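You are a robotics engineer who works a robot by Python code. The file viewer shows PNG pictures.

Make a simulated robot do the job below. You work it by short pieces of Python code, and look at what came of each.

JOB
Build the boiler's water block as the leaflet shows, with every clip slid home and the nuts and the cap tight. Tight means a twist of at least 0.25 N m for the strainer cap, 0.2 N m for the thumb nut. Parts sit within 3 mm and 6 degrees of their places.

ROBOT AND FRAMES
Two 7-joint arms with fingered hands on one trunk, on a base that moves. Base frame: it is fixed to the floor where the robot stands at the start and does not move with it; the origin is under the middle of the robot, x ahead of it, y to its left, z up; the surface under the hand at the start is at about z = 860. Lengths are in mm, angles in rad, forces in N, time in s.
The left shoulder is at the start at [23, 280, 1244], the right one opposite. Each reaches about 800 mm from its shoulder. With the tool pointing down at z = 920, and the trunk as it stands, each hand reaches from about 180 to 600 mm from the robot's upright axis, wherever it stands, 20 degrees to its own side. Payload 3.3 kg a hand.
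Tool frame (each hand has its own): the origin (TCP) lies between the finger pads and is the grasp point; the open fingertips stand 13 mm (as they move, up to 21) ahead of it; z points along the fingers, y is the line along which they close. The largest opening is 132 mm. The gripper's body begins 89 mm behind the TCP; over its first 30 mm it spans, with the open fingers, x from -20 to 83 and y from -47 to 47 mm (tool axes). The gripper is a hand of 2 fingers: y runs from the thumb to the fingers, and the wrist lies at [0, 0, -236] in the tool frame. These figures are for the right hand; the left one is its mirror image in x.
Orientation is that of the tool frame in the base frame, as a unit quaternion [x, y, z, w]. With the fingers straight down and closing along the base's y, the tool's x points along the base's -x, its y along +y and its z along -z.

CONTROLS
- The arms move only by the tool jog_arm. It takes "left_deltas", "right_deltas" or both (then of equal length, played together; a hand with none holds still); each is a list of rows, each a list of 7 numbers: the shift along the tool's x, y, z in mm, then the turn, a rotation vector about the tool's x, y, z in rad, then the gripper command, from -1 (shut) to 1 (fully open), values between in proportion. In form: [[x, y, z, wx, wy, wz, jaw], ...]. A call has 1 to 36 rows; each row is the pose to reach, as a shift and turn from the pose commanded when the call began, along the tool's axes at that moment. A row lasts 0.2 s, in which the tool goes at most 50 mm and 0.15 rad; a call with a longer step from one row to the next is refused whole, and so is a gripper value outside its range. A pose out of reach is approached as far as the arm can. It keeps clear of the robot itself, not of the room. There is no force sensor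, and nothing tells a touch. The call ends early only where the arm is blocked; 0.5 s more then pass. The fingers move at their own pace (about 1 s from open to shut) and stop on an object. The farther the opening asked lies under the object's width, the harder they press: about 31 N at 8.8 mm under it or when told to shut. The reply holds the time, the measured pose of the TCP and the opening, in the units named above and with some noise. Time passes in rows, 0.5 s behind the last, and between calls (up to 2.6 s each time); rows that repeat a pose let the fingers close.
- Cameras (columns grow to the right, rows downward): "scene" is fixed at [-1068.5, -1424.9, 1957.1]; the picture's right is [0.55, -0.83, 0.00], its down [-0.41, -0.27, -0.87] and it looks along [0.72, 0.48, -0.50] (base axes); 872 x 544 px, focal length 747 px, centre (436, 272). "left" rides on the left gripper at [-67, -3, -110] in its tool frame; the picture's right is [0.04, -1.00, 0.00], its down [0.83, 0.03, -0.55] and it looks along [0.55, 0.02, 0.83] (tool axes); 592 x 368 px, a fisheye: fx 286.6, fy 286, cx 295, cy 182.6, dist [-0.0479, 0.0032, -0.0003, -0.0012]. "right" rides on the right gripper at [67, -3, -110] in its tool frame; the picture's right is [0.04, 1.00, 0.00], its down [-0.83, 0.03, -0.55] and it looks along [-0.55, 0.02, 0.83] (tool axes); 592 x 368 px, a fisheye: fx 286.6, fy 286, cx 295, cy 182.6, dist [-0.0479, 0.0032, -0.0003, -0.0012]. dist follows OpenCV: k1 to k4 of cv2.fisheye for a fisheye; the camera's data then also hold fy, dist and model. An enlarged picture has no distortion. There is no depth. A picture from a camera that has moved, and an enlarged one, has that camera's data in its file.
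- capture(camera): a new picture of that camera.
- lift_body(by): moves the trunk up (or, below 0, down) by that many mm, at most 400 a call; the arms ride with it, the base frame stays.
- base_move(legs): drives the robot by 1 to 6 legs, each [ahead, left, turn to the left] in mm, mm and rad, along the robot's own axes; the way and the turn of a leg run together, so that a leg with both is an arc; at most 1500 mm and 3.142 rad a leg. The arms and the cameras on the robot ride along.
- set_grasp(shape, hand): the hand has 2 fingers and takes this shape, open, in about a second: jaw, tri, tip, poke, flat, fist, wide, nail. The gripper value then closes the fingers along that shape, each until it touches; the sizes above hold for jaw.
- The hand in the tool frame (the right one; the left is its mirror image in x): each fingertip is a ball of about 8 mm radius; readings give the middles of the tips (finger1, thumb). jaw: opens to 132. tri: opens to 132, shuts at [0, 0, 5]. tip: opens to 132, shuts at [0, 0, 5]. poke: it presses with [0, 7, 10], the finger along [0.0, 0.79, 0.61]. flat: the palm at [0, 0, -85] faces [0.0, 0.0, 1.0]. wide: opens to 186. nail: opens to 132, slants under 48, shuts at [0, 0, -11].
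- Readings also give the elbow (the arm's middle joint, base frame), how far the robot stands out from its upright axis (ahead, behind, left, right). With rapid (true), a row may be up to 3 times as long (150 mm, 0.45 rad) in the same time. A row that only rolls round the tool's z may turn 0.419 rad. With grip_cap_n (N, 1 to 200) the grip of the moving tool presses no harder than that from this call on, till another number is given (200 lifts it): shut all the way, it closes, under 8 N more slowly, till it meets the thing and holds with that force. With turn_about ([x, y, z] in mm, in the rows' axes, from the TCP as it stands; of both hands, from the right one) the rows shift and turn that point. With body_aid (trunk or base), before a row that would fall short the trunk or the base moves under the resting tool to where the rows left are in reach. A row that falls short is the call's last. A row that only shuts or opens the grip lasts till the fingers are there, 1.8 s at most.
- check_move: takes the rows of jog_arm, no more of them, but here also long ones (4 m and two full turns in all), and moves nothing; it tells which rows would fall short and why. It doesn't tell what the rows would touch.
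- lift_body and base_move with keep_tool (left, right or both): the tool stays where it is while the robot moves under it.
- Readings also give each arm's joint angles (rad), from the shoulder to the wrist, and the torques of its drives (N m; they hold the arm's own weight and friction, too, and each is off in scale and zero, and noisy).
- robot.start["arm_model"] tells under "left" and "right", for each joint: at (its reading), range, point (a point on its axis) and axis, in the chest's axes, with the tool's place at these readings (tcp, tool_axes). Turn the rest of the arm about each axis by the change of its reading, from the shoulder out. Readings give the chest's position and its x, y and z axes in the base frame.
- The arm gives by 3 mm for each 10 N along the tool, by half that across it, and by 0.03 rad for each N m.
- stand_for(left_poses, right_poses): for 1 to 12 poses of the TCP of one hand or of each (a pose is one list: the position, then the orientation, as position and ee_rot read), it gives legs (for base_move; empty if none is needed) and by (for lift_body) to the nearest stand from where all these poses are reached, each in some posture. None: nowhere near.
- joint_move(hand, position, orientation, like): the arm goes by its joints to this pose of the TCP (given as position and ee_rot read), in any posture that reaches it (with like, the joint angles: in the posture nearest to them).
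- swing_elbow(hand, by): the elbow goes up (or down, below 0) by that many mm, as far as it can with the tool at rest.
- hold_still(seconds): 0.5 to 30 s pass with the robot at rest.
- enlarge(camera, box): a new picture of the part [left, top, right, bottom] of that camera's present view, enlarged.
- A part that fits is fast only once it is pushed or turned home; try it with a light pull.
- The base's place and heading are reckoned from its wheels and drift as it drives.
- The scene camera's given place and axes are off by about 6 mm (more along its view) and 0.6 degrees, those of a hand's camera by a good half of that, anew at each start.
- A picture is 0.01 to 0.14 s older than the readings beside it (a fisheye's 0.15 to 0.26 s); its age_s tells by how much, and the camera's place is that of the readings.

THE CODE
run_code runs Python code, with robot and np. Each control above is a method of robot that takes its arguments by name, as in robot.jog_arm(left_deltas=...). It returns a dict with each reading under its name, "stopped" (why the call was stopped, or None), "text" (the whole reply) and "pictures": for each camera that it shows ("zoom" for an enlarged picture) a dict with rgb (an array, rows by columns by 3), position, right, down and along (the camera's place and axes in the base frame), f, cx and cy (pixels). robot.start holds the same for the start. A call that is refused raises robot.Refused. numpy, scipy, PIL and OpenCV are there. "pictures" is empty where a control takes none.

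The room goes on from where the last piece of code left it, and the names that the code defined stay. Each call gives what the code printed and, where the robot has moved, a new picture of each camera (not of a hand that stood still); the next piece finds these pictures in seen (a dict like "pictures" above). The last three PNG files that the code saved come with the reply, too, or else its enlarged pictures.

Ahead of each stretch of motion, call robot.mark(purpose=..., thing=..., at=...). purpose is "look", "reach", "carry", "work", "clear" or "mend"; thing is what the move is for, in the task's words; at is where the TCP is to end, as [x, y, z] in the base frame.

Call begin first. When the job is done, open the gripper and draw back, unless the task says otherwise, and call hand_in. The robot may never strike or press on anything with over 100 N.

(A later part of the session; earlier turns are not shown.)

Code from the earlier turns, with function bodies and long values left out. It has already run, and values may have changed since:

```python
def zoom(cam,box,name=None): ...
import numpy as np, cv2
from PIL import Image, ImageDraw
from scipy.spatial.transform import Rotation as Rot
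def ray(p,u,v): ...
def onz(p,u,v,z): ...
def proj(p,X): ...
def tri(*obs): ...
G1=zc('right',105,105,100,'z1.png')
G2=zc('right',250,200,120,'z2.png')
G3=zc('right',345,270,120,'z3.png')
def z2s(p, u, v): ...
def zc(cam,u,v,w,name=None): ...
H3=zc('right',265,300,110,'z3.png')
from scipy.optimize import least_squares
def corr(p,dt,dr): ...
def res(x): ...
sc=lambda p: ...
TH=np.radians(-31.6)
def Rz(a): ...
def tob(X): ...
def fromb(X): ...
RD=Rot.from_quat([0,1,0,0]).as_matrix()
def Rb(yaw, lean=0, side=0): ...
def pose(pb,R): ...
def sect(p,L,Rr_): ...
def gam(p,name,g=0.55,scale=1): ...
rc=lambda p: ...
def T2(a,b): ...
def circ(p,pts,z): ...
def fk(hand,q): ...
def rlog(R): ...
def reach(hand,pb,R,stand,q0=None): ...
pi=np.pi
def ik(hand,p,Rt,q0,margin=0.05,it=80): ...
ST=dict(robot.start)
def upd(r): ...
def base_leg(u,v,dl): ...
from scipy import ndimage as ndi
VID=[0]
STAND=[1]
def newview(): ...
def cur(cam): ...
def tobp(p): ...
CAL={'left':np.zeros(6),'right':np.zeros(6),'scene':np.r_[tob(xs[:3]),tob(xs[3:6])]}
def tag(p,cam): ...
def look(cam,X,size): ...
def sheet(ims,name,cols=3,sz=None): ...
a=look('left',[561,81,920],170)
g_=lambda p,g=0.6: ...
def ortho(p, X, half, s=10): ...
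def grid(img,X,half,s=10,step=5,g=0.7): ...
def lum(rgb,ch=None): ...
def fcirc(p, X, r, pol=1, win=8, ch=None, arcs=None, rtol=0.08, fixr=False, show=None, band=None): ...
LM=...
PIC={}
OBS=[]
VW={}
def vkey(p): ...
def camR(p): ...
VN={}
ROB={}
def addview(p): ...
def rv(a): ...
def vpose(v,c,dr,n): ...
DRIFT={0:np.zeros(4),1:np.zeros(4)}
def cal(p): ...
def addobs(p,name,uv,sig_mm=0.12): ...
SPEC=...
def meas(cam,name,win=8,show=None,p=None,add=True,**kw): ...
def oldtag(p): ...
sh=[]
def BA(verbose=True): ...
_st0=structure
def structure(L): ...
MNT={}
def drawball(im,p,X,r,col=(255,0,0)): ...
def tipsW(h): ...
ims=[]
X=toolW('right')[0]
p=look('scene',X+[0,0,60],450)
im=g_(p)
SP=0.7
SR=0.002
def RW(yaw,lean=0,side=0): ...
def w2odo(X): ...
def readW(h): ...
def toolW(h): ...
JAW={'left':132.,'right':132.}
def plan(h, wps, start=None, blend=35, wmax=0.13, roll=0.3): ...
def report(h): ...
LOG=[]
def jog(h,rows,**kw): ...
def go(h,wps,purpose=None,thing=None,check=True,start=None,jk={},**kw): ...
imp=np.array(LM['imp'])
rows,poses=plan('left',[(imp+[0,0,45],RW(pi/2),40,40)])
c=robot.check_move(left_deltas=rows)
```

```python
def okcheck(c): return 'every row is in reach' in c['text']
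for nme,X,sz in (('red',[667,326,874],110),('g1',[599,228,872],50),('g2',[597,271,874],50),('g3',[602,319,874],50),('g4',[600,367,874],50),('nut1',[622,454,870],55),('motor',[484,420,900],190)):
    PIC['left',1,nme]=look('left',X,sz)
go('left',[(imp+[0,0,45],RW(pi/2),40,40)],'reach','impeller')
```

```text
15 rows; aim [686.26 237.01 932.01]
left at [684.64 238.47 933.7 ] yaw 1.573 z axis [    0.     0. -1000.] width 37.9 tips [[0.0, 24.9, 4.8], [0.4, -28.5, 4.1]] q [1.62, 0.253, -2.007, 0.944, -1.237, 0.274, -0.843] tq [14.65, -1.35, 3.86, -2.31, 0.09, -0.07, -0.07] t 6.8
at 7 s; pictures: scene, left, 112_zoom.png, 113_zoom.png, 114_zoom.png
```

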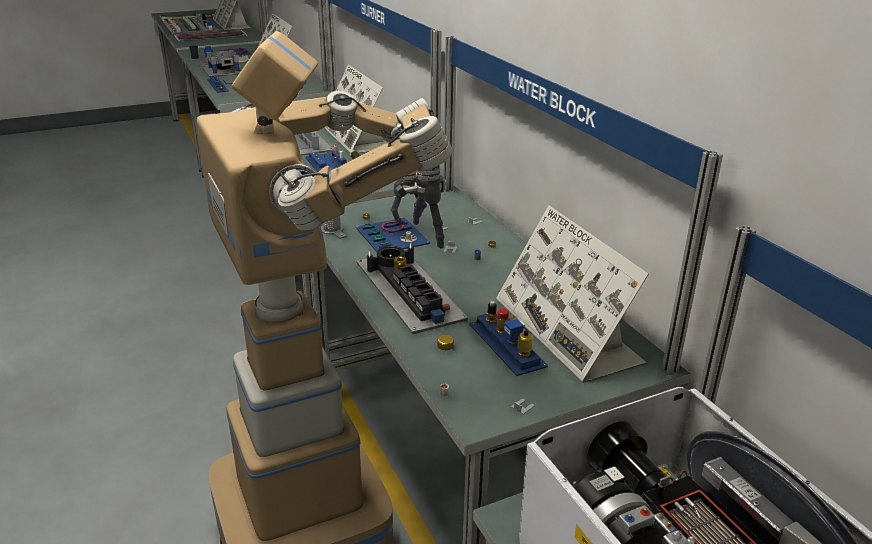

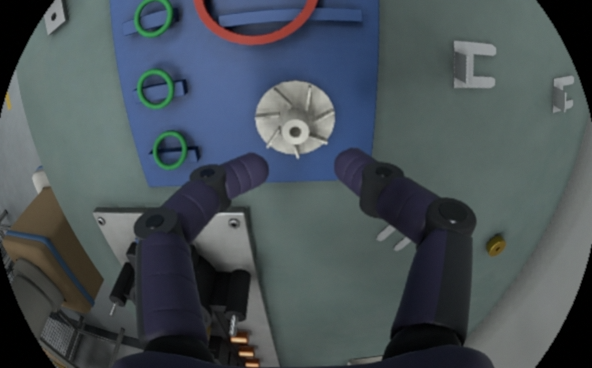

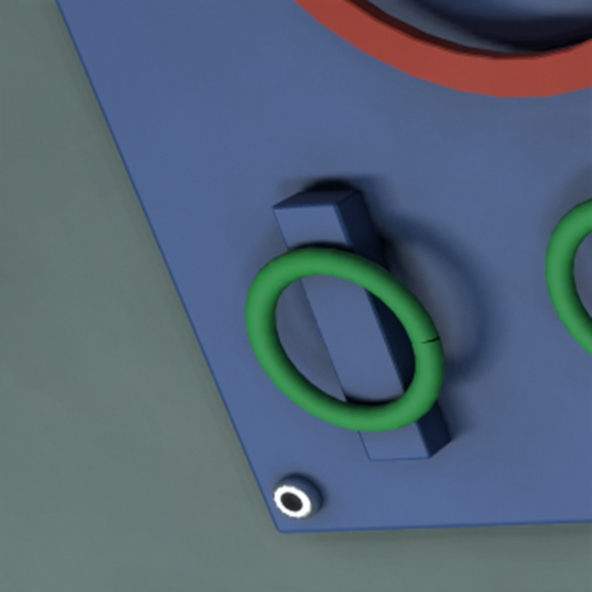

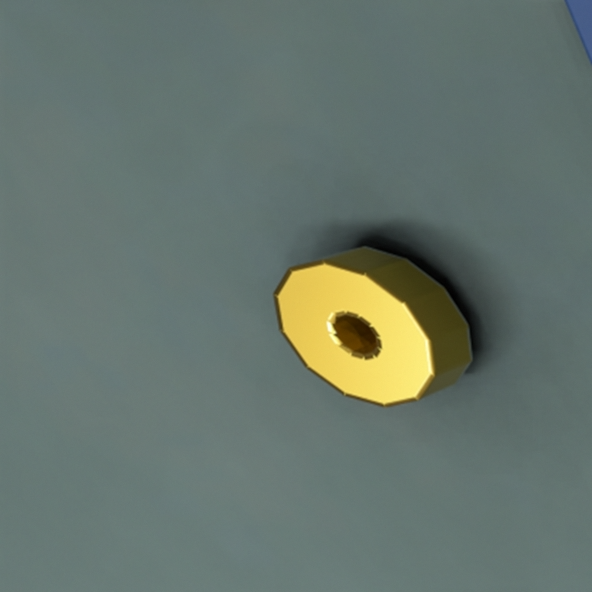

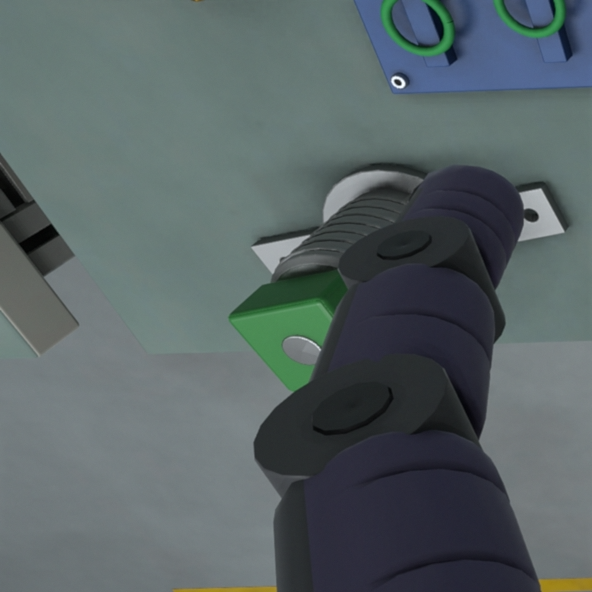

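```python
def reg(cam,names,win=5,ba=True,out='z1.png',verbose=1):
    sh=[]
    for nme in names:
        try: X,r,q=meas(cam,nme,win=win,show=sh); print(nme,(X-LM[nme])[:2],'r%.2f q%.2f'%(r,q),end=' | ')
        except Exception as ex: print(nme,'fail',repr(ex)[:50],end=' | ')
    print()
    if out and sh: sheet(sh,out,6)
    if ba: BA(verbose)
def intool(h,p,u,v,x):
    t,R=toolW(h); o,d=ray(p,u,v); o=R.T@(o-t); d=R.T@d; return o+d*(x-o[0])/d[0]
reg('left',['sNL','sFL','tS2','imp','studN','studF'])
print('tool',toolW('left')[0],readW('left')[0])
p=cal(tag(cur('left'),'left'))
for n,(u,v,x) in dict(tipF=(250,171,0),dipF=(208,173,-10),pipF=(155,221,-11),tipT=(352,165,0),dipT=(381,171,-10),pipT=(453,213,-11)).items(): print(n,intool('left',p,u,v,x))
p=look('left',toolW('left')[0],80); im=g_(p)
for t in tipsW('left'): drawball(im,cal(p),t,8)
p=look('right',toolW('left')[0]+[0,0,30],160); im2=g_(p)
for t in tipsW('left'): drawball(im2,cal(p),t,8)
sheet([im,im2],'z2.png')
```

```text
sNL [-0.77  0.69] r2.40 q0.01 | sFL [0.15 0.53] r2.40 q0.00 | tS2 [ 1.52 -1.26] r1.79 q0.09 | imp [0.61 1.09] r3.52 q0.00 | studN [2.13 3.01] r2.00 q0.14 | studF [-0.3  -0.81] r2.00 q0.03 | 
rms 1.22 worst [(('left', 2), 'studN', np.float64(4.5)), (('left', 2), 'sNL', np.float64(3.0)), (('left', 2), 'tS2', np.float64(2.7)), (('left', 1), 'shaft', np.float64(2.0))]
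left [-0.56 -1.    1.41] [-3.46 -0.62 -0.25] sd [0.81 1.15 1.46] [1.99 2.32 2.8 ]
right [ 0.63  0.61 -1.49] [-5.14 -3.52 -3.37] sd [1.1  1.56 1.62] [1.6  2.19 2.87]
scene [-2.93  6.01 -0.93] [  5.28 -11.88  -4.5 ] sd [2.42 1.63 3.31] [0.9  1.51 0.62]
stand 0 [-1.61  1.31 -4.25  0.  ]
stand 1 [-1.04  0.01 10.48 -0.  ]
('left', 1) [ 0.06  0.01  0.94 -3.18 -0.69  0.32]
('left', 2) [-0.04 -0.05 -1.07 -1.23  3.31 -0.35]
('right', 0) [-0.    0.    0.17  1.   -2.2  -0.01]
('right', 1) [-0.03  0.05 -0.05 -0.45  1.55  0.15]
tool [686.14 237.07 931.95] [685.56 237.37 933.7 ]
tipF [ 0.   20.92  2.55]
dipF [-10.    34.8  -14.15]
pipF [-11.    46.1  -44.69]
tipT [  0.   -26.17   4.9 ]
dipT [-10.   -33.36 -17.05]
pipT [-11.   -51.92 -45.59]
at 7 s; pictures: z1.png, z2.png
```

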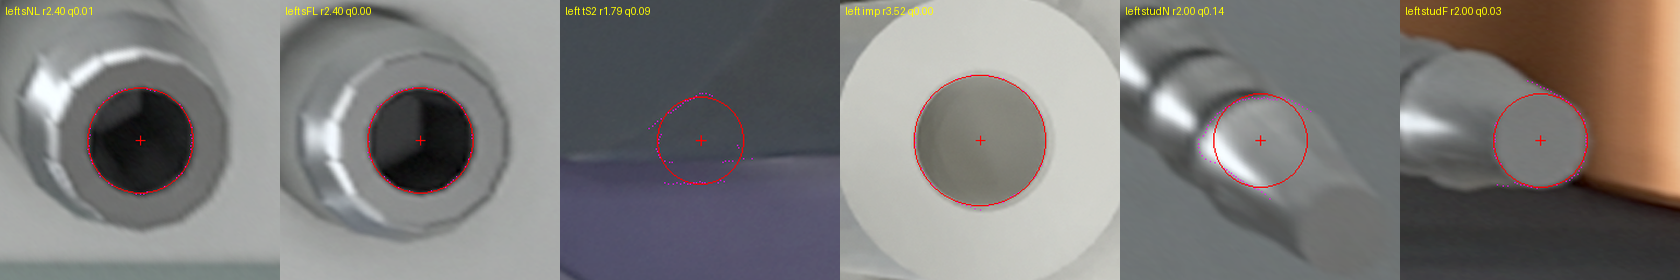

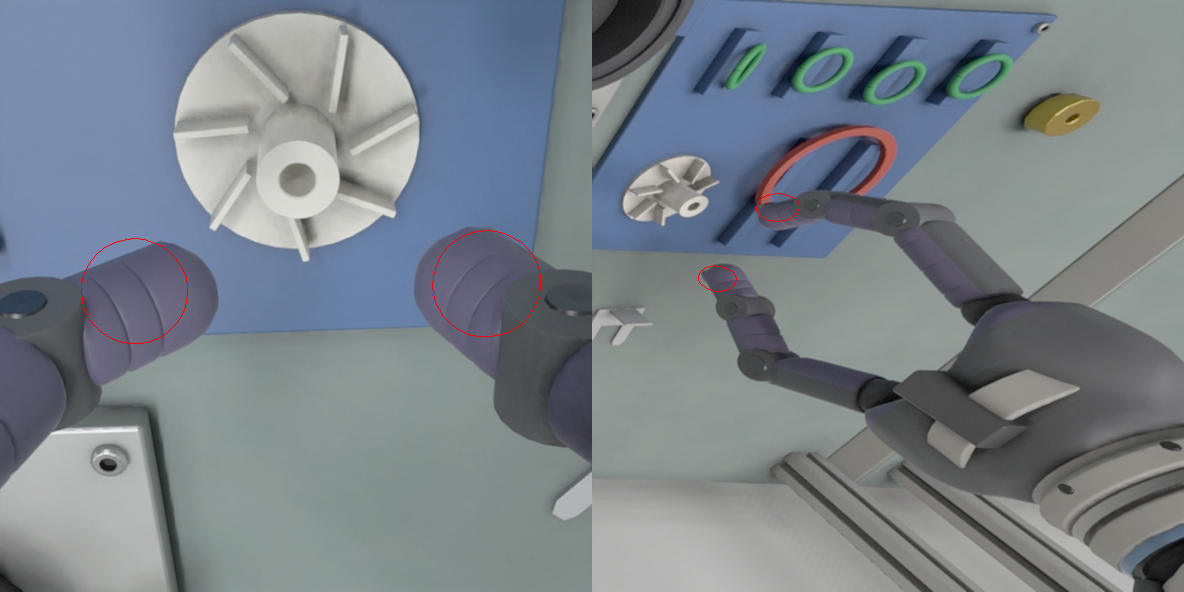

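```python
def drop(k,*names): OBS[:]=[o for o in OBS if not(o[0]==k and o[1] in names)]
drop(('left',2),'tS2','studN'); BA(1)
print(seen['left']['position'],cur('left')['position'],ST['left_position'],seen['left']['age_s'])
def circ3(ps,X,r,pol=0,win=4,show=None,**kw):
    X=np.array(X,float)
    for it in range(2):
        ob=[];rs=[]
        for p in ps:
            pc=cal(p); c,rr,q=fcirc(pc,X,r,pol=pol,win=win if it==0 else 1.5,show=show if it else None,**kw); ob.append((pc,*proj(pc,c))); rs.append(round(float(rr),2))
        X,e=tri(*ob); r=np.mean(rs)
    return X,rs,e
def circz(p,X,r,pol=0,win=6,show=None,**kw):
    # height of a circle whose centre (u,v) is known
    pc=cal(p); X=np.array(X,float)
    for it in range(2):
        c,rr,q=fcirc(pc,X,r,pol=pol,win=win if it==0 else 1.5,show=show if it else None,**kw)
        o=pc['position']; d=c-o; k=((X-o)[:2]@d[:2])/(d[:2]@d[:2]); Y=o+d*k; X[2]=Y[2]; r=rr*k
    return round(X[2],2),round(r,2),(Y-X)[:2]
sh=[]
pl=look('left',LM['imp'],70); pr=look('right',[561,81,900],110)
print('disc top',circz(pl,[*LM['imp'][:2],866],24,-1,show=sh))
pl1=a
for nme,z,r in(('recess top',916.5,36.7),('cavity top',913.5,30),('boss',888,6),):
    print(nme,circz(pl1,[561,81,z],r,0,show=sh,win=3,rtol=.03),circz(pr,[561,81,z],r,0,show=sh,win=3,rtol=.03))
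sheet(sh,'z1.png',4)
sheet([g_(pr),g_(look('scene',LM['imp'],100))],'z2.png')
```

```text
rms 0.46 worst [(('left', 1), 'shaft', np.float64(1.8)), (('scene', 0), 'brass', np.float64(1.0)), (('right', 0), 'brass', np.float64(1.0)), (('right', 0), 'studN', np.float64(0.7))]
left [-1.05  0.03  0.87] [2.27 3.33 1.76] sd [0.81 1.15 1.46] [2.09 2.36 2.82]
right [ 0.87  0.27 -0.91] [-5.85 -3.88 -3.09] sd [1.1  1.56 1.63] [1.62 2.2  2.88]
scene [-3.9   4.73 -0.2 ] [  4.93 -12.15  -4.56] sd [2.44 1.63 3.31] [0.89 1.52 0.62]
stand 0 [-1.4   0.67 -3.38  0.  ]
stand 1 [-1.5  -0.09 10.93 -0.  ]
('left', 1) [ 0.07  0.04  0.37 -0.37  0.32 -0.63]
('left', 2) [-0.05 -0.1  -0.43  0.66 -0.25  0.69]
('right', 0) [-0.    0.    0.07  1.06 -1.64 -0.01]
('right', 1) [-0.02  0.07 -0.   -0.8   0.98  0.08]
[ 747.5 -108.9 1043. ] [ 747.5 -108.9 1043. ] [708.7, -163.4, 933.7] 0.214
disc top (np.float64(865.95), np.float64(25.99), array([ 0.01, -0.  ]))
recess top (np.float64(913.94), np.float64(36.88), array([-0.01,  0.01])) (np.float64(913.64), np.float64(38.31), array([-0.95,  0.25]))
cavity top (np.float64(913.25), np.float64(31.4), array([ 0.01, -0.01])) (np.float64(913.53), np.float64(30.35), array([-1.1 ,  0.29]))
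boss (np.float64(888.49), np.float64(7.03), array([ 0., -0.])) (np.float64(889.65), np.float64(7.01), array([-1.01,  0.26]))
at 7 s; pictures: z1.png, z2.png
```

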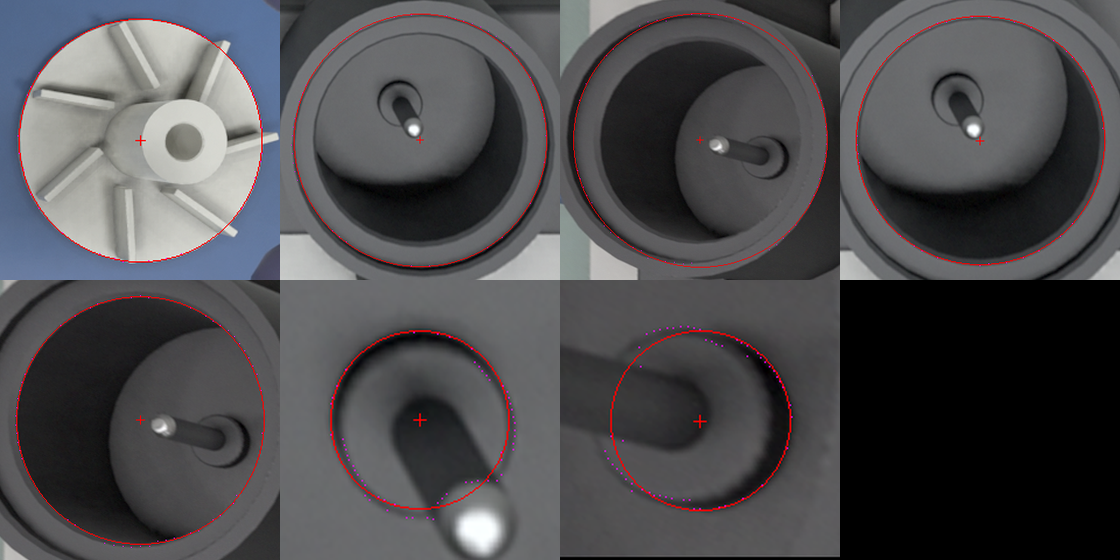

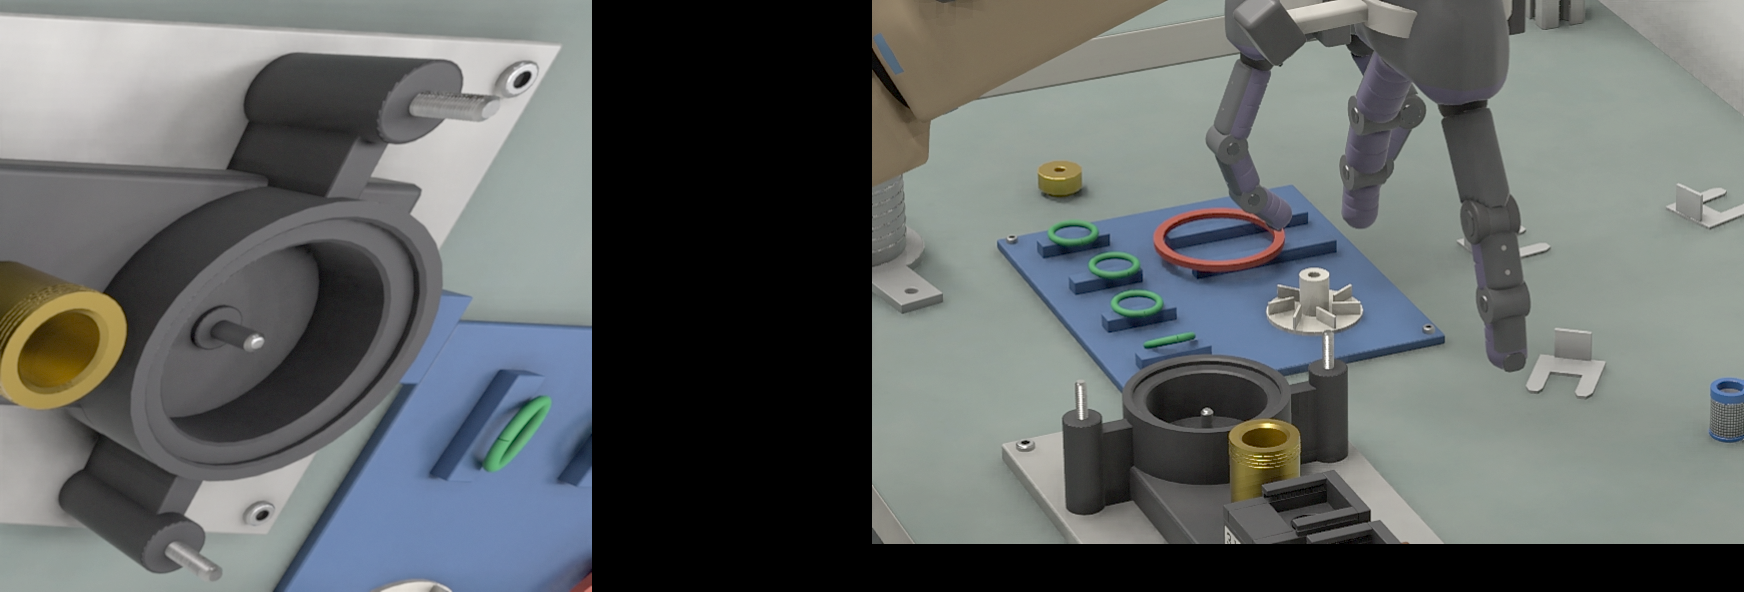

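```python
def grab(h,wps,thing,cap,width=0,purpose='reach',n=1,start=None,**kw):
    rows,poses=plan(h,wps,start=start,**kw); rows.append(list(rows[-1]))
    for _ in range(n): rows.append(rows[-1][:6]+[width/66-1])
    c=robot.check_move(**{h+'_deltas':rows})
    if not okcheck(c): print('CHECK:',c['text']); raise RuntimeError('check')
    robot.mark(purpose=purpose,thing=thing,at=[float(x) for x in w2odo(poses[-1][0])])
    r=jog(h,rows,grip_cap_n=cap); print(len(rows),'rows; aim',poses[-1][0]); report(h); return r
imp=np.array(LM['imp']); print(imp,toolW('left')[0])
grab('left',[(imp+[-1,0,1.0],RW(pi/2),34,15)],'impeller',10)
```

```text
[686.29 237.06 887.23] [686.02 237.34 932.46]
7 rows; aim [685.29 237.06 888.23]
left at [683.59 235.19 890.9 ] yaw 1.570 z axis [   -3.    -1. -1000.] width 10.2 tips [[0.3, 14.4, 4.9], [-0.3, -11.6, 4.8]] q [1.525, 0.211, -2.04, 0.85, -1.162, 0.267, -0.867] tq [15.38, -0.54, 4.24, -1.9, -0.13, -0.13, 0.04] t 10.0
at 10 s; pictures: scene, left
```

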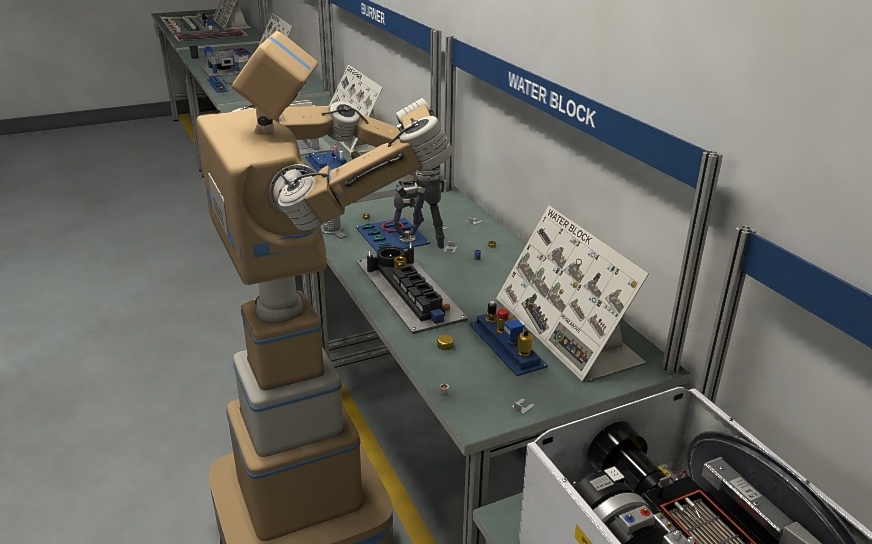

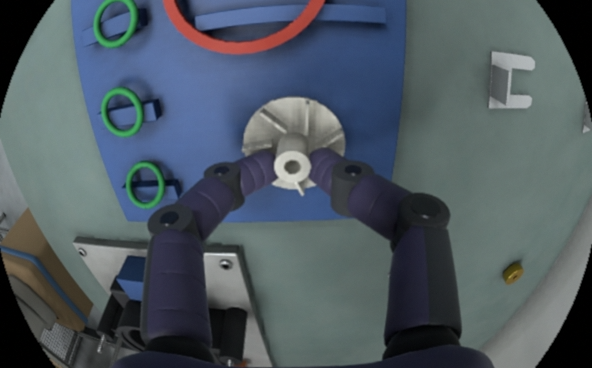

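```python
def reg(cam,names,win=4,ba=True,out=None,verbose=1):
    sh=[];res_={}
    for nme in names:
        try:
            X,r,q=meas(cam,nme,win=win,show=sh); good=q<0.07 and abs(r-SPEC[nme]['r'])<max(.3,.02*SPEC[nme]['r'])
            if not good: drop((cam,VID[0]),nme)
            print(nme,(X-LM[nme])[:2],'r%.2f q%.2f'%(r,q),'' if good else 'DROPPED',end=' | ')
        except Exception as ex: print(nme,'fail',repr(ex)[:50],end=' | ')
    print()
    if out and sh: sheet(sh,out,6)
    if ba: BA(verbose); print('toolW',toolW(cam)[0],'z',(toolW(cam)[1][:,2]*1000).round(0),'read',readW(cam)[0])
for k in('b1','b2','b3','b4'): SPEC[k]['r']=9.55
SPEC['rim']['r']=42
reg('left',['sNL','sFL','tS2'],out='z1.png')
print(meas('left','imp',win=4,add=False))
p=look('left',toolW('left')[0],60); im=g_(p)
for t in tipsW('left'): drawball(im,cal(p),t,8)
p=look('right',toolW('left')[0],80); im2=g_(p)
for t in tipsW('left'): drawball(im2,cal(p),t,8)
p=look('scene',toolW('left')[0],80); im3=g_(p)
for t in tipsW('left'): drawball(im3,cal(p),t,8)
sheet([im,im2,im3.crop((140,0,732,544))],'z2.png')
```

```text
sNL [-4.3  -1.59] r3.04 q0.12 DROPPED | sFL [-3.08 -2.77] r2.42 q0.00  | tS2 [-3.54  3.63] r1.91 q0.14 DROPPED | 
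rms 0.47 worst [(('left', 1), 'shaft', np.float64(1.8)), (('scene', 0), 'brass', np.float64(1.0)), (('right', 0), 'brass', np.float64(1.0)), (('right', 0), 'studN', np.float64(0.8))]
left [-0.49  0.01  1.35] [2.31 3.78 1.59] sd [0.79 1.12 1.45] [2.08 2.35 2.81]
right [ 0.39  0.09 -1.23] [-5.73 -3.9  -3.22] sd [1.08 1.55 1.62] [1.62 2.19 2.88]
scene [-3.79  5.   -0.01] [  4.88 -12.08  -4.58] sd [2.44 1.63 3.31] [0.89 1.52 0.62]
stand 0 [-1.38  1.4  -3.59  0.  ]
stand 1 [-1.1   0.51 10.79 -0.  ]
('left', 1) [ 0.03  0.06  0.79 -0.22  0.86 -0.88]
('left', 2) [-0.89 -0.41 -0.1  -0.09  0.84  0.02]
('left', 3) [ 0.91  0.32 -0.77  1.29 -1.29  0.99]
('right', 0) [-0.    0.    0.06  1.04 -1.68 -0.01]
('right', 1) [-0.05  0.03  0.02 -0.78  1.02  0.1 ]
toolW [684.79 237.02 888.56] z [    1.     5. -1000.] read [684.03 235.73 890.9 ]
(array([684.08, 238.73, 887.4 ]), np.float64(3.573302448954389), np.float64(0.008807049420874572))
at 10 s; pictures: z1.png, z2.png
```

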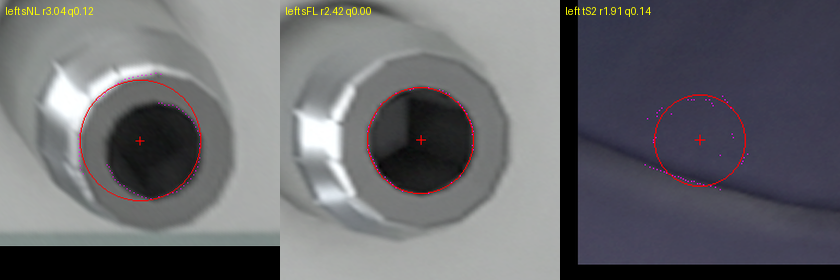

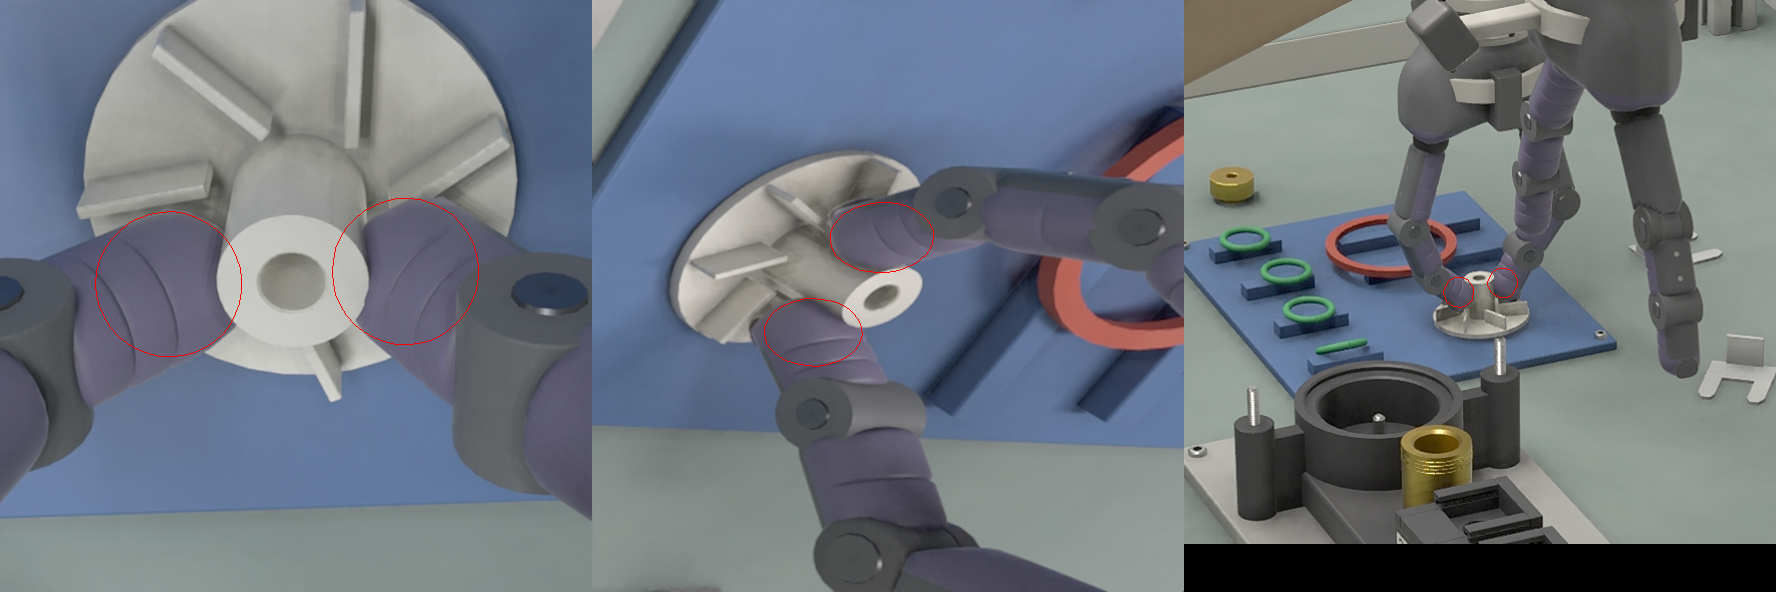

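```python
SP=1.0;SR=0.0035
_=meas('left','sNL',win=3); BA(0)
t,R=toolW('left'); X,r,q=meas('left','imp',win=3,add=False); print(t,X)
OFF=R.T@(X-t); print('hub top in tool',OFF)
IMP0=np.array(LM['imp'])
Rt=RW(pi/2); tgt=np.array([561,81,911+23.3])-Rt@OFF
go('left',[(t+[0,0,62],Rt,None,20),(tgt+[0,0,22],Rt,None,35),(tgt,Rt,None,10)],'carry','impeller',blend=[30,10])
```

```text
[684.72 237.24 888.6 ] [684.06 238.95 887.38]
hub top in tool [-1.7   0.66  1.23]
13 rows; aim [561.66  79.3  935.53]
left at [559.8   77.15 940.1 ] yaw 1.569 z axis [   -2.    -8. -1000.] width 9.1 tips [[0.2, 14.8, 5.0], [-0.6, -11.3, 5.2]] q [1.705, 0.075, -1.963, 1.59, -1.178, 0.12, -0.063] tq [12.72, 0.09, 5.28, -1.93, 0.04, 0.01, -0.04] t 13.5
at 14 s; pictures: scene, left, 145_zoom.png, 146_zoom.png
```

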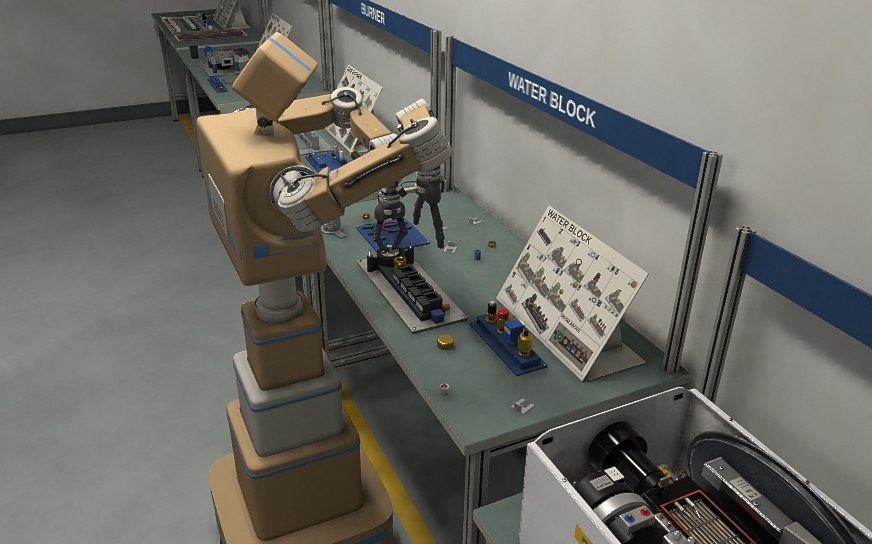

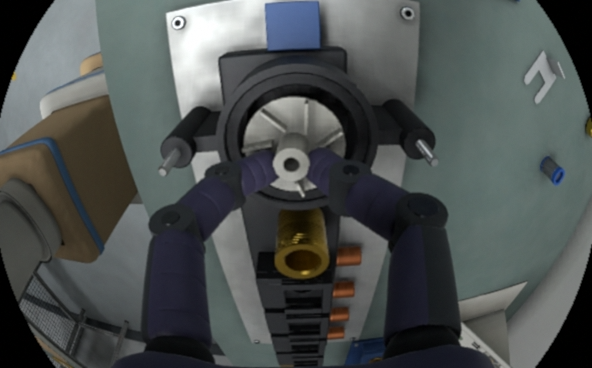

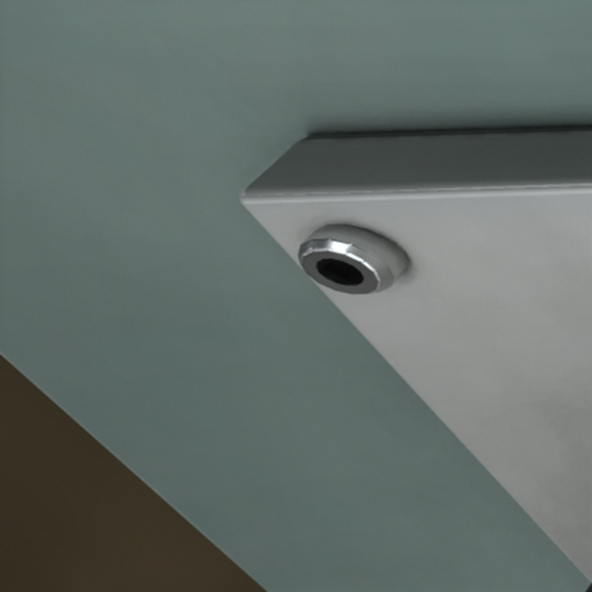

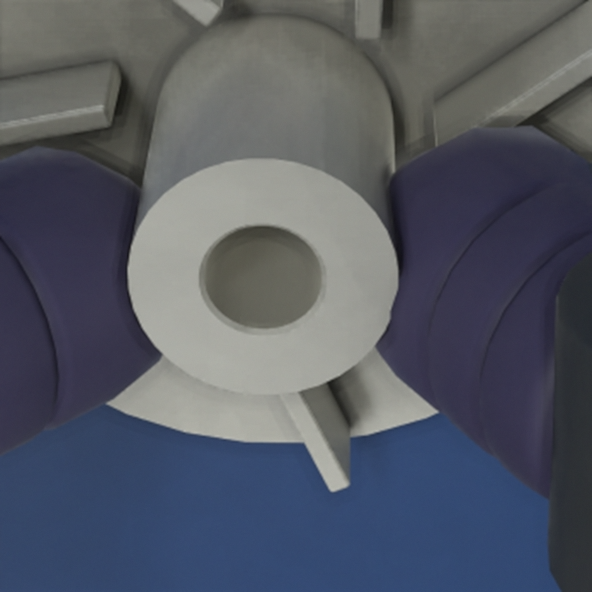

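```python
def edgepts(pc,P,Tn,pol,band_px,ch=None,L=None):
    # P: 3D points, Tn: 3D points slightly 'outside'; returns found pixels, normals, strength
    uv=proj(pc,P); uo=proj(pc,Tn[0]); ut=proj(pc,Tn[1]); tg=ut-uv; tg/=np.linalg.norm(tg,axis=1)[:,None]+1e-12
    n=np.c_[-tg[:,1],tg[:,0]]; n*=np.sign(((uo-uv)*n).sum(1))[:,None]
    t=np.arange(-band_px,band_px+.01,.5); S=uv[:,None,:]+n[:,None,:]*t[None,:,None]
    H,W=pc['rgb'].shape[:2]; inside=((S[...,0]>1)&(S[...,0]<W-2)&(S[...,1]>1)&(S[...,1]<H-2)).all(1)
    if L is None: L=smooth(pc,ch)
    if L.ndim==2:
        v=ndi.map_coordinates(L,[S[...,1],S[...,0]],order=1); g=np.gradient(v,axis=1)*2; g=np.abs(g) if pol==0 else pol*g
    else:
        g=np.sqrt(sum((np.gradient(ndi.map_coordinates(L[...,c],[S[...,1],S[...,0]],order=1),axis=1)*2)**2 for c in range(3))/3)
    gw=g*(1-0.3*(t/band_px)**2); j=gw.argmax(1); ar=np.arange(len(j)); ok=inside&(j>0)&(j<len(t)-1); j=np.clip(j,1,len(t)-2)
    a_,b_,c_=g[ar,j-1],g[ar,j],g[ar,j+1]; off=np.clip(.5*(a_-c_)/np.minimum(a_-2*b_+c_,-1e-9),-1,1)
    return uv+n*(t[j]+off*.5)[:,None],n,b_*ok
def smooth(pc,ch):
    if isinstance(ch,str): return np.stack([ndi.gaussian_filter(np.sqrt(pc['rgb'][...,c]/255.),1.2) for c in range(3)],-1)
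    return ndi.gaussian_filter(lum(pc['rgb'],ch),1.2)
def fitpart(pics,curves,X0,R0=np.eye(3),free=(0,1,2,3,4),bands=(2.5,1.2,.6,.4),out='z1.png',prior=(5,5,5,.15,.15,.2),minG=0.004,extra=None):
    # curves: dicts with pts (n,3 in part axes), out (n,3 outward dirs), tan (n,3), pol, ch, pics (indices)
    pcs=[cal(p) for p in pics]; X=np.array(X0,float); R=R0.copy(); Ls={}; free=list(free); xx=np.zeros(6)
    for band in bands:
        data=[]
        for i,pc in enumerate(pcs):
            sc_=np.linalg.norm(proj(pc,X+pc['right'])-proj(pc,X))
            for c in curves:
                if c.get('pics') is not None and i not in c['pics']: continue
                cc=c['fn'](R.T@(pc['position']-X)) if 'fn' in c else c
                key=(i,str(c.get('ch')))
                if key not in Ls: Ls[key]=smooth(pc,c.get('ch'))
                P=X+cc['pts']@R.T; e,n,g=edgepts(pc,P,(P+.1*cc['out']@R.T,P+.1*cc['tan']@R.T),c.get('pol',0),max(2.5,band*sc_),L=Ls[key])
                ok=(g>minG)&(g>0.2*np.percentile(g,75))
                if ok.sum()>2: data.append((i,cc['pts'][ok],e[ok],n[ok],sc_,c.get('w',1)))
        def pose_(x):
            y=xx.copy(); y[free]=x; return np.array(X0)+y[:3],rv(y[3:])@R0,y
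        def f(x):
            Xn,Rn,y=pose_(x)
            o=[w*((proj(pcs[i],Xn+pt@Rn.T)-e)*n).sum(1)/max(1.0,s_*0.06) for i,pt,e,n,s_,w in data]
            r=np.concatenate(o); k=max(1.0,band*1.5); r=np.sign(r)*k*np.sqrt(np.log1p((r/k)**2))
            return np.r_[r,y[free]/np.array(prior)[free]]
        s=least_squares(f,xx[free],x_scale=np.array([1,1,1,.03,.03,.03])[free]); X,R,xx=pose_(s.x)
    sd=np.sqrt(np.diag(np.linalg.inv(s.jac.T@s.jac)))
    ims=[]
    for i,pc in enumerate(pcs):
        im=g_(pc,.7); d=ImageDraw.Draw(im)
        for c in curves:
            if c.get('pics') is not None and i not in c['pics']: continue
            cc=c['fn'](R.T@(pc['position']-X)) if 'fn' in c else c
            for u in proj(pc,X+cc['pts']@R.T): d.ellipse([u[0]-1,u[1]-1,u[0]+1,u[1]+1],fill=(255,0,0))
        for j,pt,e,n,s_,w in data:
            if j==i:
                for u in e: d.point(tuple(u),fill=(0,255,255))
        if im.width>600:
            c=proj(pc,X); l=int(np.clip(c[0]-296,0,im.width-592)); im=im.crop((l,0,l+592,544))
        ims.append(im)
    if out: sheet(ims,out,3)
    print('part at',X,'axis',(R[:,2]*1000).round(0),'yaw %.3f'%np.arctan2(R[1,0],R[0,0]),'sd',sd*np.array([1,1,1,1000,1000,1000])[free],'n',sum(len(d[1]) for d in data),'med res %.2f'%np.median(np.abs(s.fun)))
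    return X,R
def circle(r,z,pol=0,ch=None,pics=None,c=(0,0),arc=None,n=72,w=1):
    def mk(a):
        o=np.c_[np.cos(a),np.sin(a),0*a]; return dict(pts=o*r+[c[0],c[1],z],out=o,tan=np.c_[-np.sin(a),np.cos(a),0*a])
    d=dict(pol=pol,ch=ch,pics=pics,w=w)
    if arc is None: d.update(mk(np.linspace(0,2*pi,n,endpoint=False)))
    elif arc in('near','far'):
        d['fn']=lambda cam:mk(np.arctan2(cam[1]-c[1],cam[0]-c[0])+(pi if arc=='far' else 0)+np.linspace(-1.35,1.35,n//2))
    else: d.update(mk(np.radians(np.linspace(arc[0],arc[1],n//2))))
    return d
def side(r,z0,z1,pol=0,ch=None,pics=None,n=12,w=1):
    def fn(cam):
        a0=np.arctan2(cam[1],cam[0]); da=np.arccos(min(1,r/np.hypot(cam[0],cam[1]))); a=np.r_[np.full(n,a0+da),np.full(n,a0-da)]
        o=np.c_[np.cos(a),np.sin(a),0*a]; return dict(pts=o*r+np.c_[0*a,0*a,np.tile(np.linspace(z0,z1,n),2)],out=o,tan=np.tile([0,0,1.],(2*n,1)))
    return dict(fn=fn,pol=pol,ch=ch,pics=pics,w=w)
def line(a,b,out,pol=0,ch=None,pics=None,n=14,w=1):
    a=np.array(a,float);b=np.array(b,float); t=np.linspace(.08,.92,n)[:,None]
    return dict(pts=a+(b-a)*t,out=np.tile(np.array(out,float),(n,1)),tan=np.tile((b-a)/np.linalg.norm(b-a),(n,1)),pol=pol,ch=ch,pics=pics,w=w)
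reg('left',['sNL','sFL','brass','studN','studF','sNR'],win=6,out='z2.png')
t,R=toolW('left'); X=t+R@OFF; print(X)
IMPC=[circle(8,0,0),circle(3.55,0,1),circle(26,-21.2,-1,arc='near',pics=[0])]
pa=look('left',X-[0,0,10],70)
fitpart([pa],IMPC,X)
```

```text
sNL [0.34 0.39] r2.41 q0.00  | sFL [0.09 0.58] r2.39 q0.00  | brass [0.51 0.87] r17.03 q0.03  | studN [0.62 0.59] r2.00 q0.03  | studF [0.09 0.83] r2.00 q0.04  | sNR [0.87 1.43] r2.23 q0.04  | 
rms 0.44 worst [(('left', 1), 'shaft', np.float64(1.8)), (('right', 0), 'brass', np.float64(1.1)), (('scene', 0), 'brass', np.float64(1.0)), (('right', 0), 'studN', np.float64(0.7))]
left [-0.54  0.05  1.18] [2.39 3.41 1.21] sd [0.88 1.17 1.48] [2.08 2.37 2.83]
right [ 0.4   0.15 -1.06] [-4.97 -3.37 -2.7 ] sd [1.26 1.56 1.63] [2.34 2.72 3.21]
scene [-3.82  4.87 -0.07] [  4.91 -12.08  -4.58] sd [2.44 1.63 3.31] [0.89 1.52 0.62]
stand 0 [-1.53  1.16 -3.35  0.  ]
stand 1 [-1.18  0.4  10.84 -0.  ]
('left', 1) [ 0.06  0.11  0.62 -0.7   0.9  -1.06]
('left', 2) [-0.78 -0.42 -0.25  0.29  0.23 -0.01]
('left', 3) [ 1.07  0.53 -0.75  2.21 -0.52  2.36]
('left', 4) [-0.28 -0.27  0.23 -0.5  -0.79 -0.86]
('right', 0) [-0.    0.    0.1   0.97 -2.78 -0.02]
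('right', 1) [-0.08  0.06  0.05 -1.39  0.36  0.22]
toolW [559.27  78.42 937.94] z [   -3.    -5. -1000.] read [559.79  77.02 940.1 ]
[558.62  80.12 936.71]
part at [558.1   81.53 937.24] axis [-57.  76. 995.] yaw 0.002 sd [0.02 0.1  0.19 3.31 2.02] n 169 med res 0.38
at 14 s; pictures: z2.png, z1.png
```

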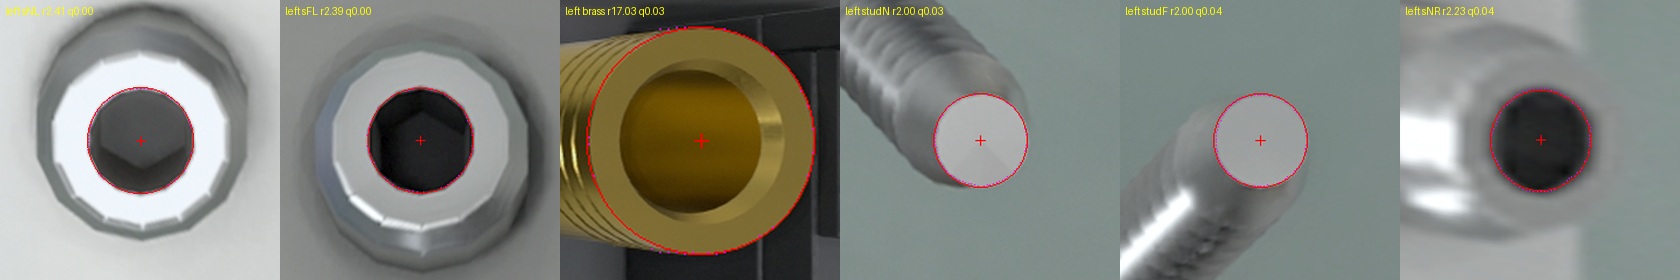

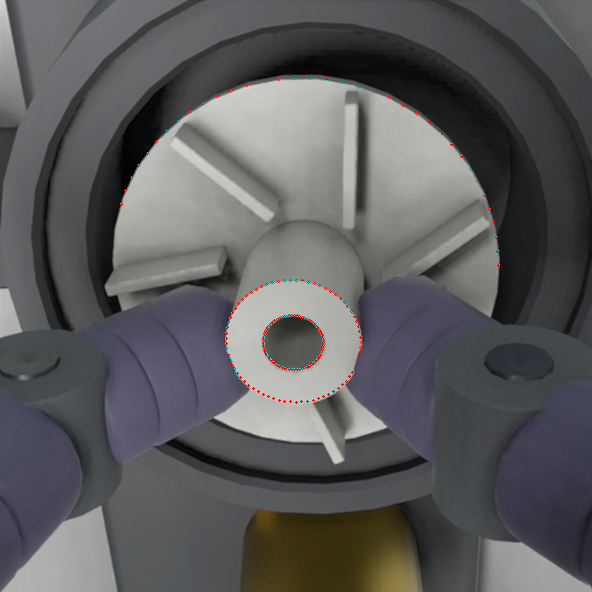

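```python
def pnp(cam,verbose=True):
    k=(cam,VID[0]); v=VW[k]; ob=[o for o in OBS if o[0]==k]
    def f(n):
        pos,R=vpose(v,CAL[cam],DRIFT[v['stand']],n); P=(np.array([LM[o[1]] for o in ob])-pos)@R; P/=np.linalg.norm(P,axis=1)[:,None]
        r=((P-np.array([o[2] for o in ob]))/np.array([o[3] for o in ob])[:,None]).ravel(); f.r=np.linalg.norm(r.reshape(-1,3),axis=1)
        return np.r_[np.sign(r)*np.sqrt(8*(np.sqrt(1+r**2/4)-1)),n/np.array([SP]*3+[SR]*3)]
    s=least_squares(f,VN[k],x_scale=[1]*3+[.003]*3); VN[k]=s.x; f(s.x)
    if verbose: print('pnp',cam,s.x*[1,1,1,1000,1000,1000],{o[1]:round(float(e),1) for o,e in zip(ob,f.r)})
def reg(cam,names,win=5,ba=False,out=None,verbose=1):
    sh=[]
    for nme in names:
        try:
            X,r,q=meas(cam,nme,win=win,show=sh); good=q<0.07 and abs(r-SPEC[nme]['r'])<max(.3,.02*SPEC[nme]['r'])
            if not good: drop((cam,VID[0]),nme)
            print(nme,(X-LM[nme])[:2],'r%.2f q%.2f'%(r,q),'' if good else 'DROPPED',end=' | ')
        except Exception as ex: print(nme,'fail',repr(ex)[:50],end=' | ')
    print()
    if out and sh: sheet(sh,out,6)
    if ba: BA(verbose)
    elif any(o[0]==(cam,VID[0]) for o in OBS): pnp(cam)
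    print('toolW',toolW(cam)[0],'z',(toolW(cam)[1][:,2]*1000).round(0),'read',readW(cam)[0])
reg('right',['sNR','sFR','brass','studN','tS1'])
X=np.array([558.1,81.53,937.24]); R0_=rv([-.076,-.057,0])
pb=look('right',X-[0,0,10],70); pc_=look('scene',X,60)
IMPC=[circle(8,0,0),circle(3.55,0,1),circle(26,-21.2,-1,arc='near',pics=[0]),circle(26,-21.2,-1,arc='far',pics=[1])]
Xi,Ri=fitpart([pa,pb,pc_],IMPC,X,R0_,bands=(1.2,.6,.4))
```

```text
sNR [0.5  1.81] r2.36 q0.00  | sFR [0.44 2.12] r2.28 q0.00  | brass [0.12 2.26] r17.08 q0.06  | studN [-0.22  2.27] r2.00 q0.00  | tS1 [-2.34  1.95] r2.00 q0.10 DROPPED | 
pnp right [-0.12 -0.82  0.06 -2.73  0.78 -1.97] {'sNR': 0.1, 'sFR': 0.2, 'brass': 0.5, 'studN': 0.4}
toolW [ 554.12 -201.96 1116.41] z [   -4.    -1. -1000.] read [ 554.03 -202.85 1115.6 ]
part at [558.14  81.92 938.05] axis [-53.  87. 995.] yaw 0.003 sd [0.01 0.02 0.02 1.59 1.51] n 465 med res 0.36
at 14 s; pictures: z1.png
```

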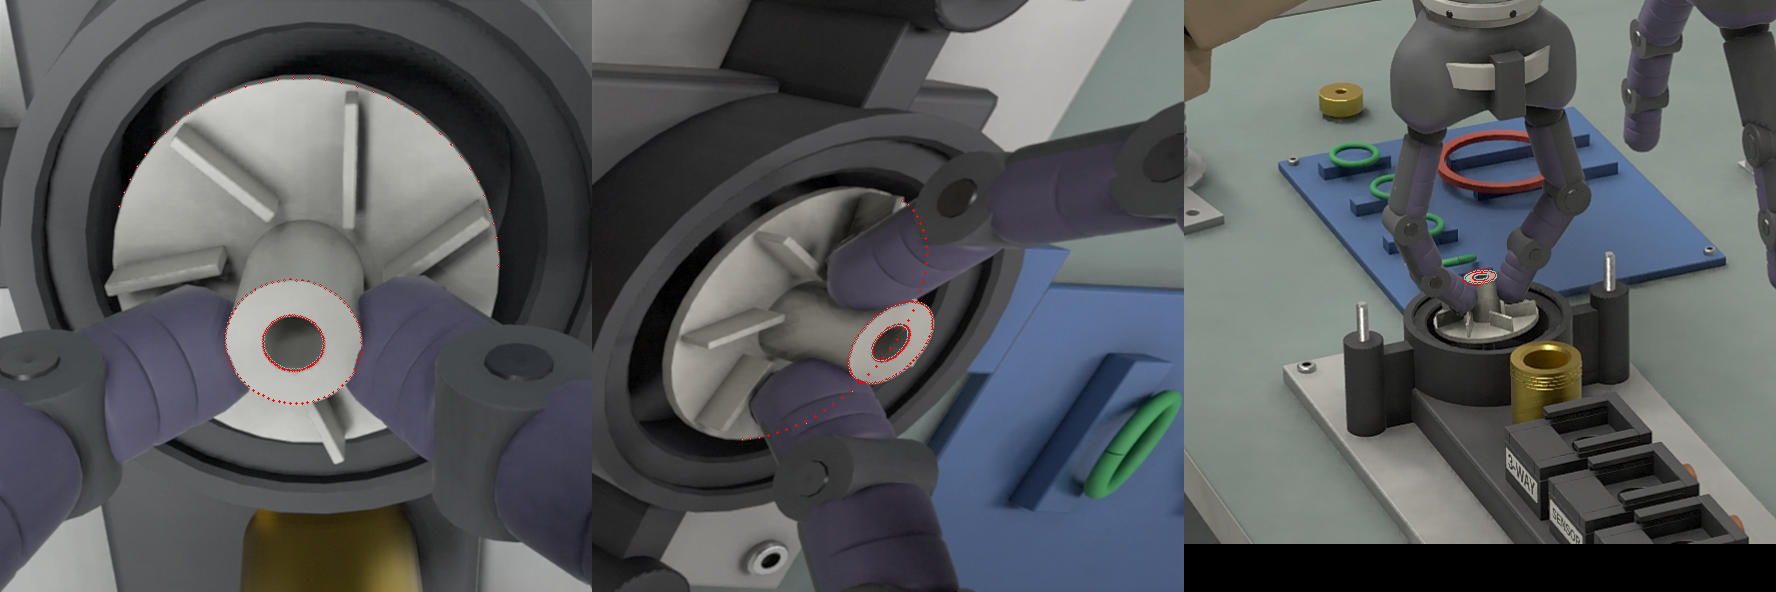

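```python
CMD={}
_jog0=jog
def jog(h,rows,**kw):
    if h not in CMD: CMD[h]=toolW(h)
    r=_jog0(h,rows,**kw); t,R=CMD[h]; CMD[h]=(t+R@np.array(rows[-1][:3]),R@rv(rows[-1][3:6])); return r
def lag(h):
    t,R=toolW(h); print('actual-commanded',t-CMD[h][0],rlog(R@CMD[h][1].T)*1000)
def upright(axis):
    a=np.cross(axis,[0,0,1.]); return rv(a/np.linalg.norm(a)*np.arctan2(np.linalg.norm(a),axis[2]))
def carry_pose(h,Xp,dR,Xt):
    # tool pose that takes the part point Xp to Xt while turning by dR
    t,R=toolW(h); return np.array(Xt,float)+dR@(t-Xp),dR@R
dR=upright(Ri[:,2])
p1,R1=carry_pose('left',Xi,dR,[561,81,909.5+23.3]); p2,_=carry_pose('left',Xi,dR,[561,81,896.5+23.3])
go('left',[(p1,R1,None,3),(p2,R1,None,3)],'carry','impeller',blend=0.6,wmax=0.04)
reg('left',['sNL','sFL','brass','studN','studF']); lag('left')
X=np.array([561,81,919.8]); pa=look('left',X-[0,0,10],70); pc_=look('scene',X,60)
Xi2,Ri2=fitpart([pa,pc_],IMPC[:3],X)
```

```text
9 rows; aim [562.11  77.53 919.33]
left at [563.26  76.96 920.5 ] yaw 1.572 z axis [ -57.   79. -995.] width 10.0 tips [[0.4, 14.6, 4.9], [-0.5, -11.8, 4.8]] q [1.667, -0.052, -2.025, 1.389, -1.22, 0.209, -0.134] tq [13.58, 0.45, 5.14, -2.11, -0.05, -0.31, 0.0] t 15.8
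sNL [0.47 0.16] r2.40 q0.00  | sFL [0.01 0.15] r2.39 q0.00  | brass [0.34 0.75] r17.02 q0.06  | studN [0.65 0.49] r2.00 q0.04  | studF [-0.    0.59] r2.00 q0.04  | 
pnp left [-0.34 -0.33  0.52  0.7  -0.67 -0.17] {'sNL': 0.1, 'sFL': 0.2, 'brass': 0.1, 'studN': 0.1, 'studF': 0.2}
toolW [563.34  77.71 920.1 ] z [ -56.   81. -995.] read [563.26  76.96 920.5 ]
actual-commanded [1.23 0.19 0.77] [-1.32  0.36 -0.36]
part at [562.22  81.22 919.74] axis [ 46.  23. 999.] yaw -0.001 sd [0.02 0.03 0.05 1.91 1.94] n 323 med res 0.43
at 16 s; pictures: scene, left, z1.png
```

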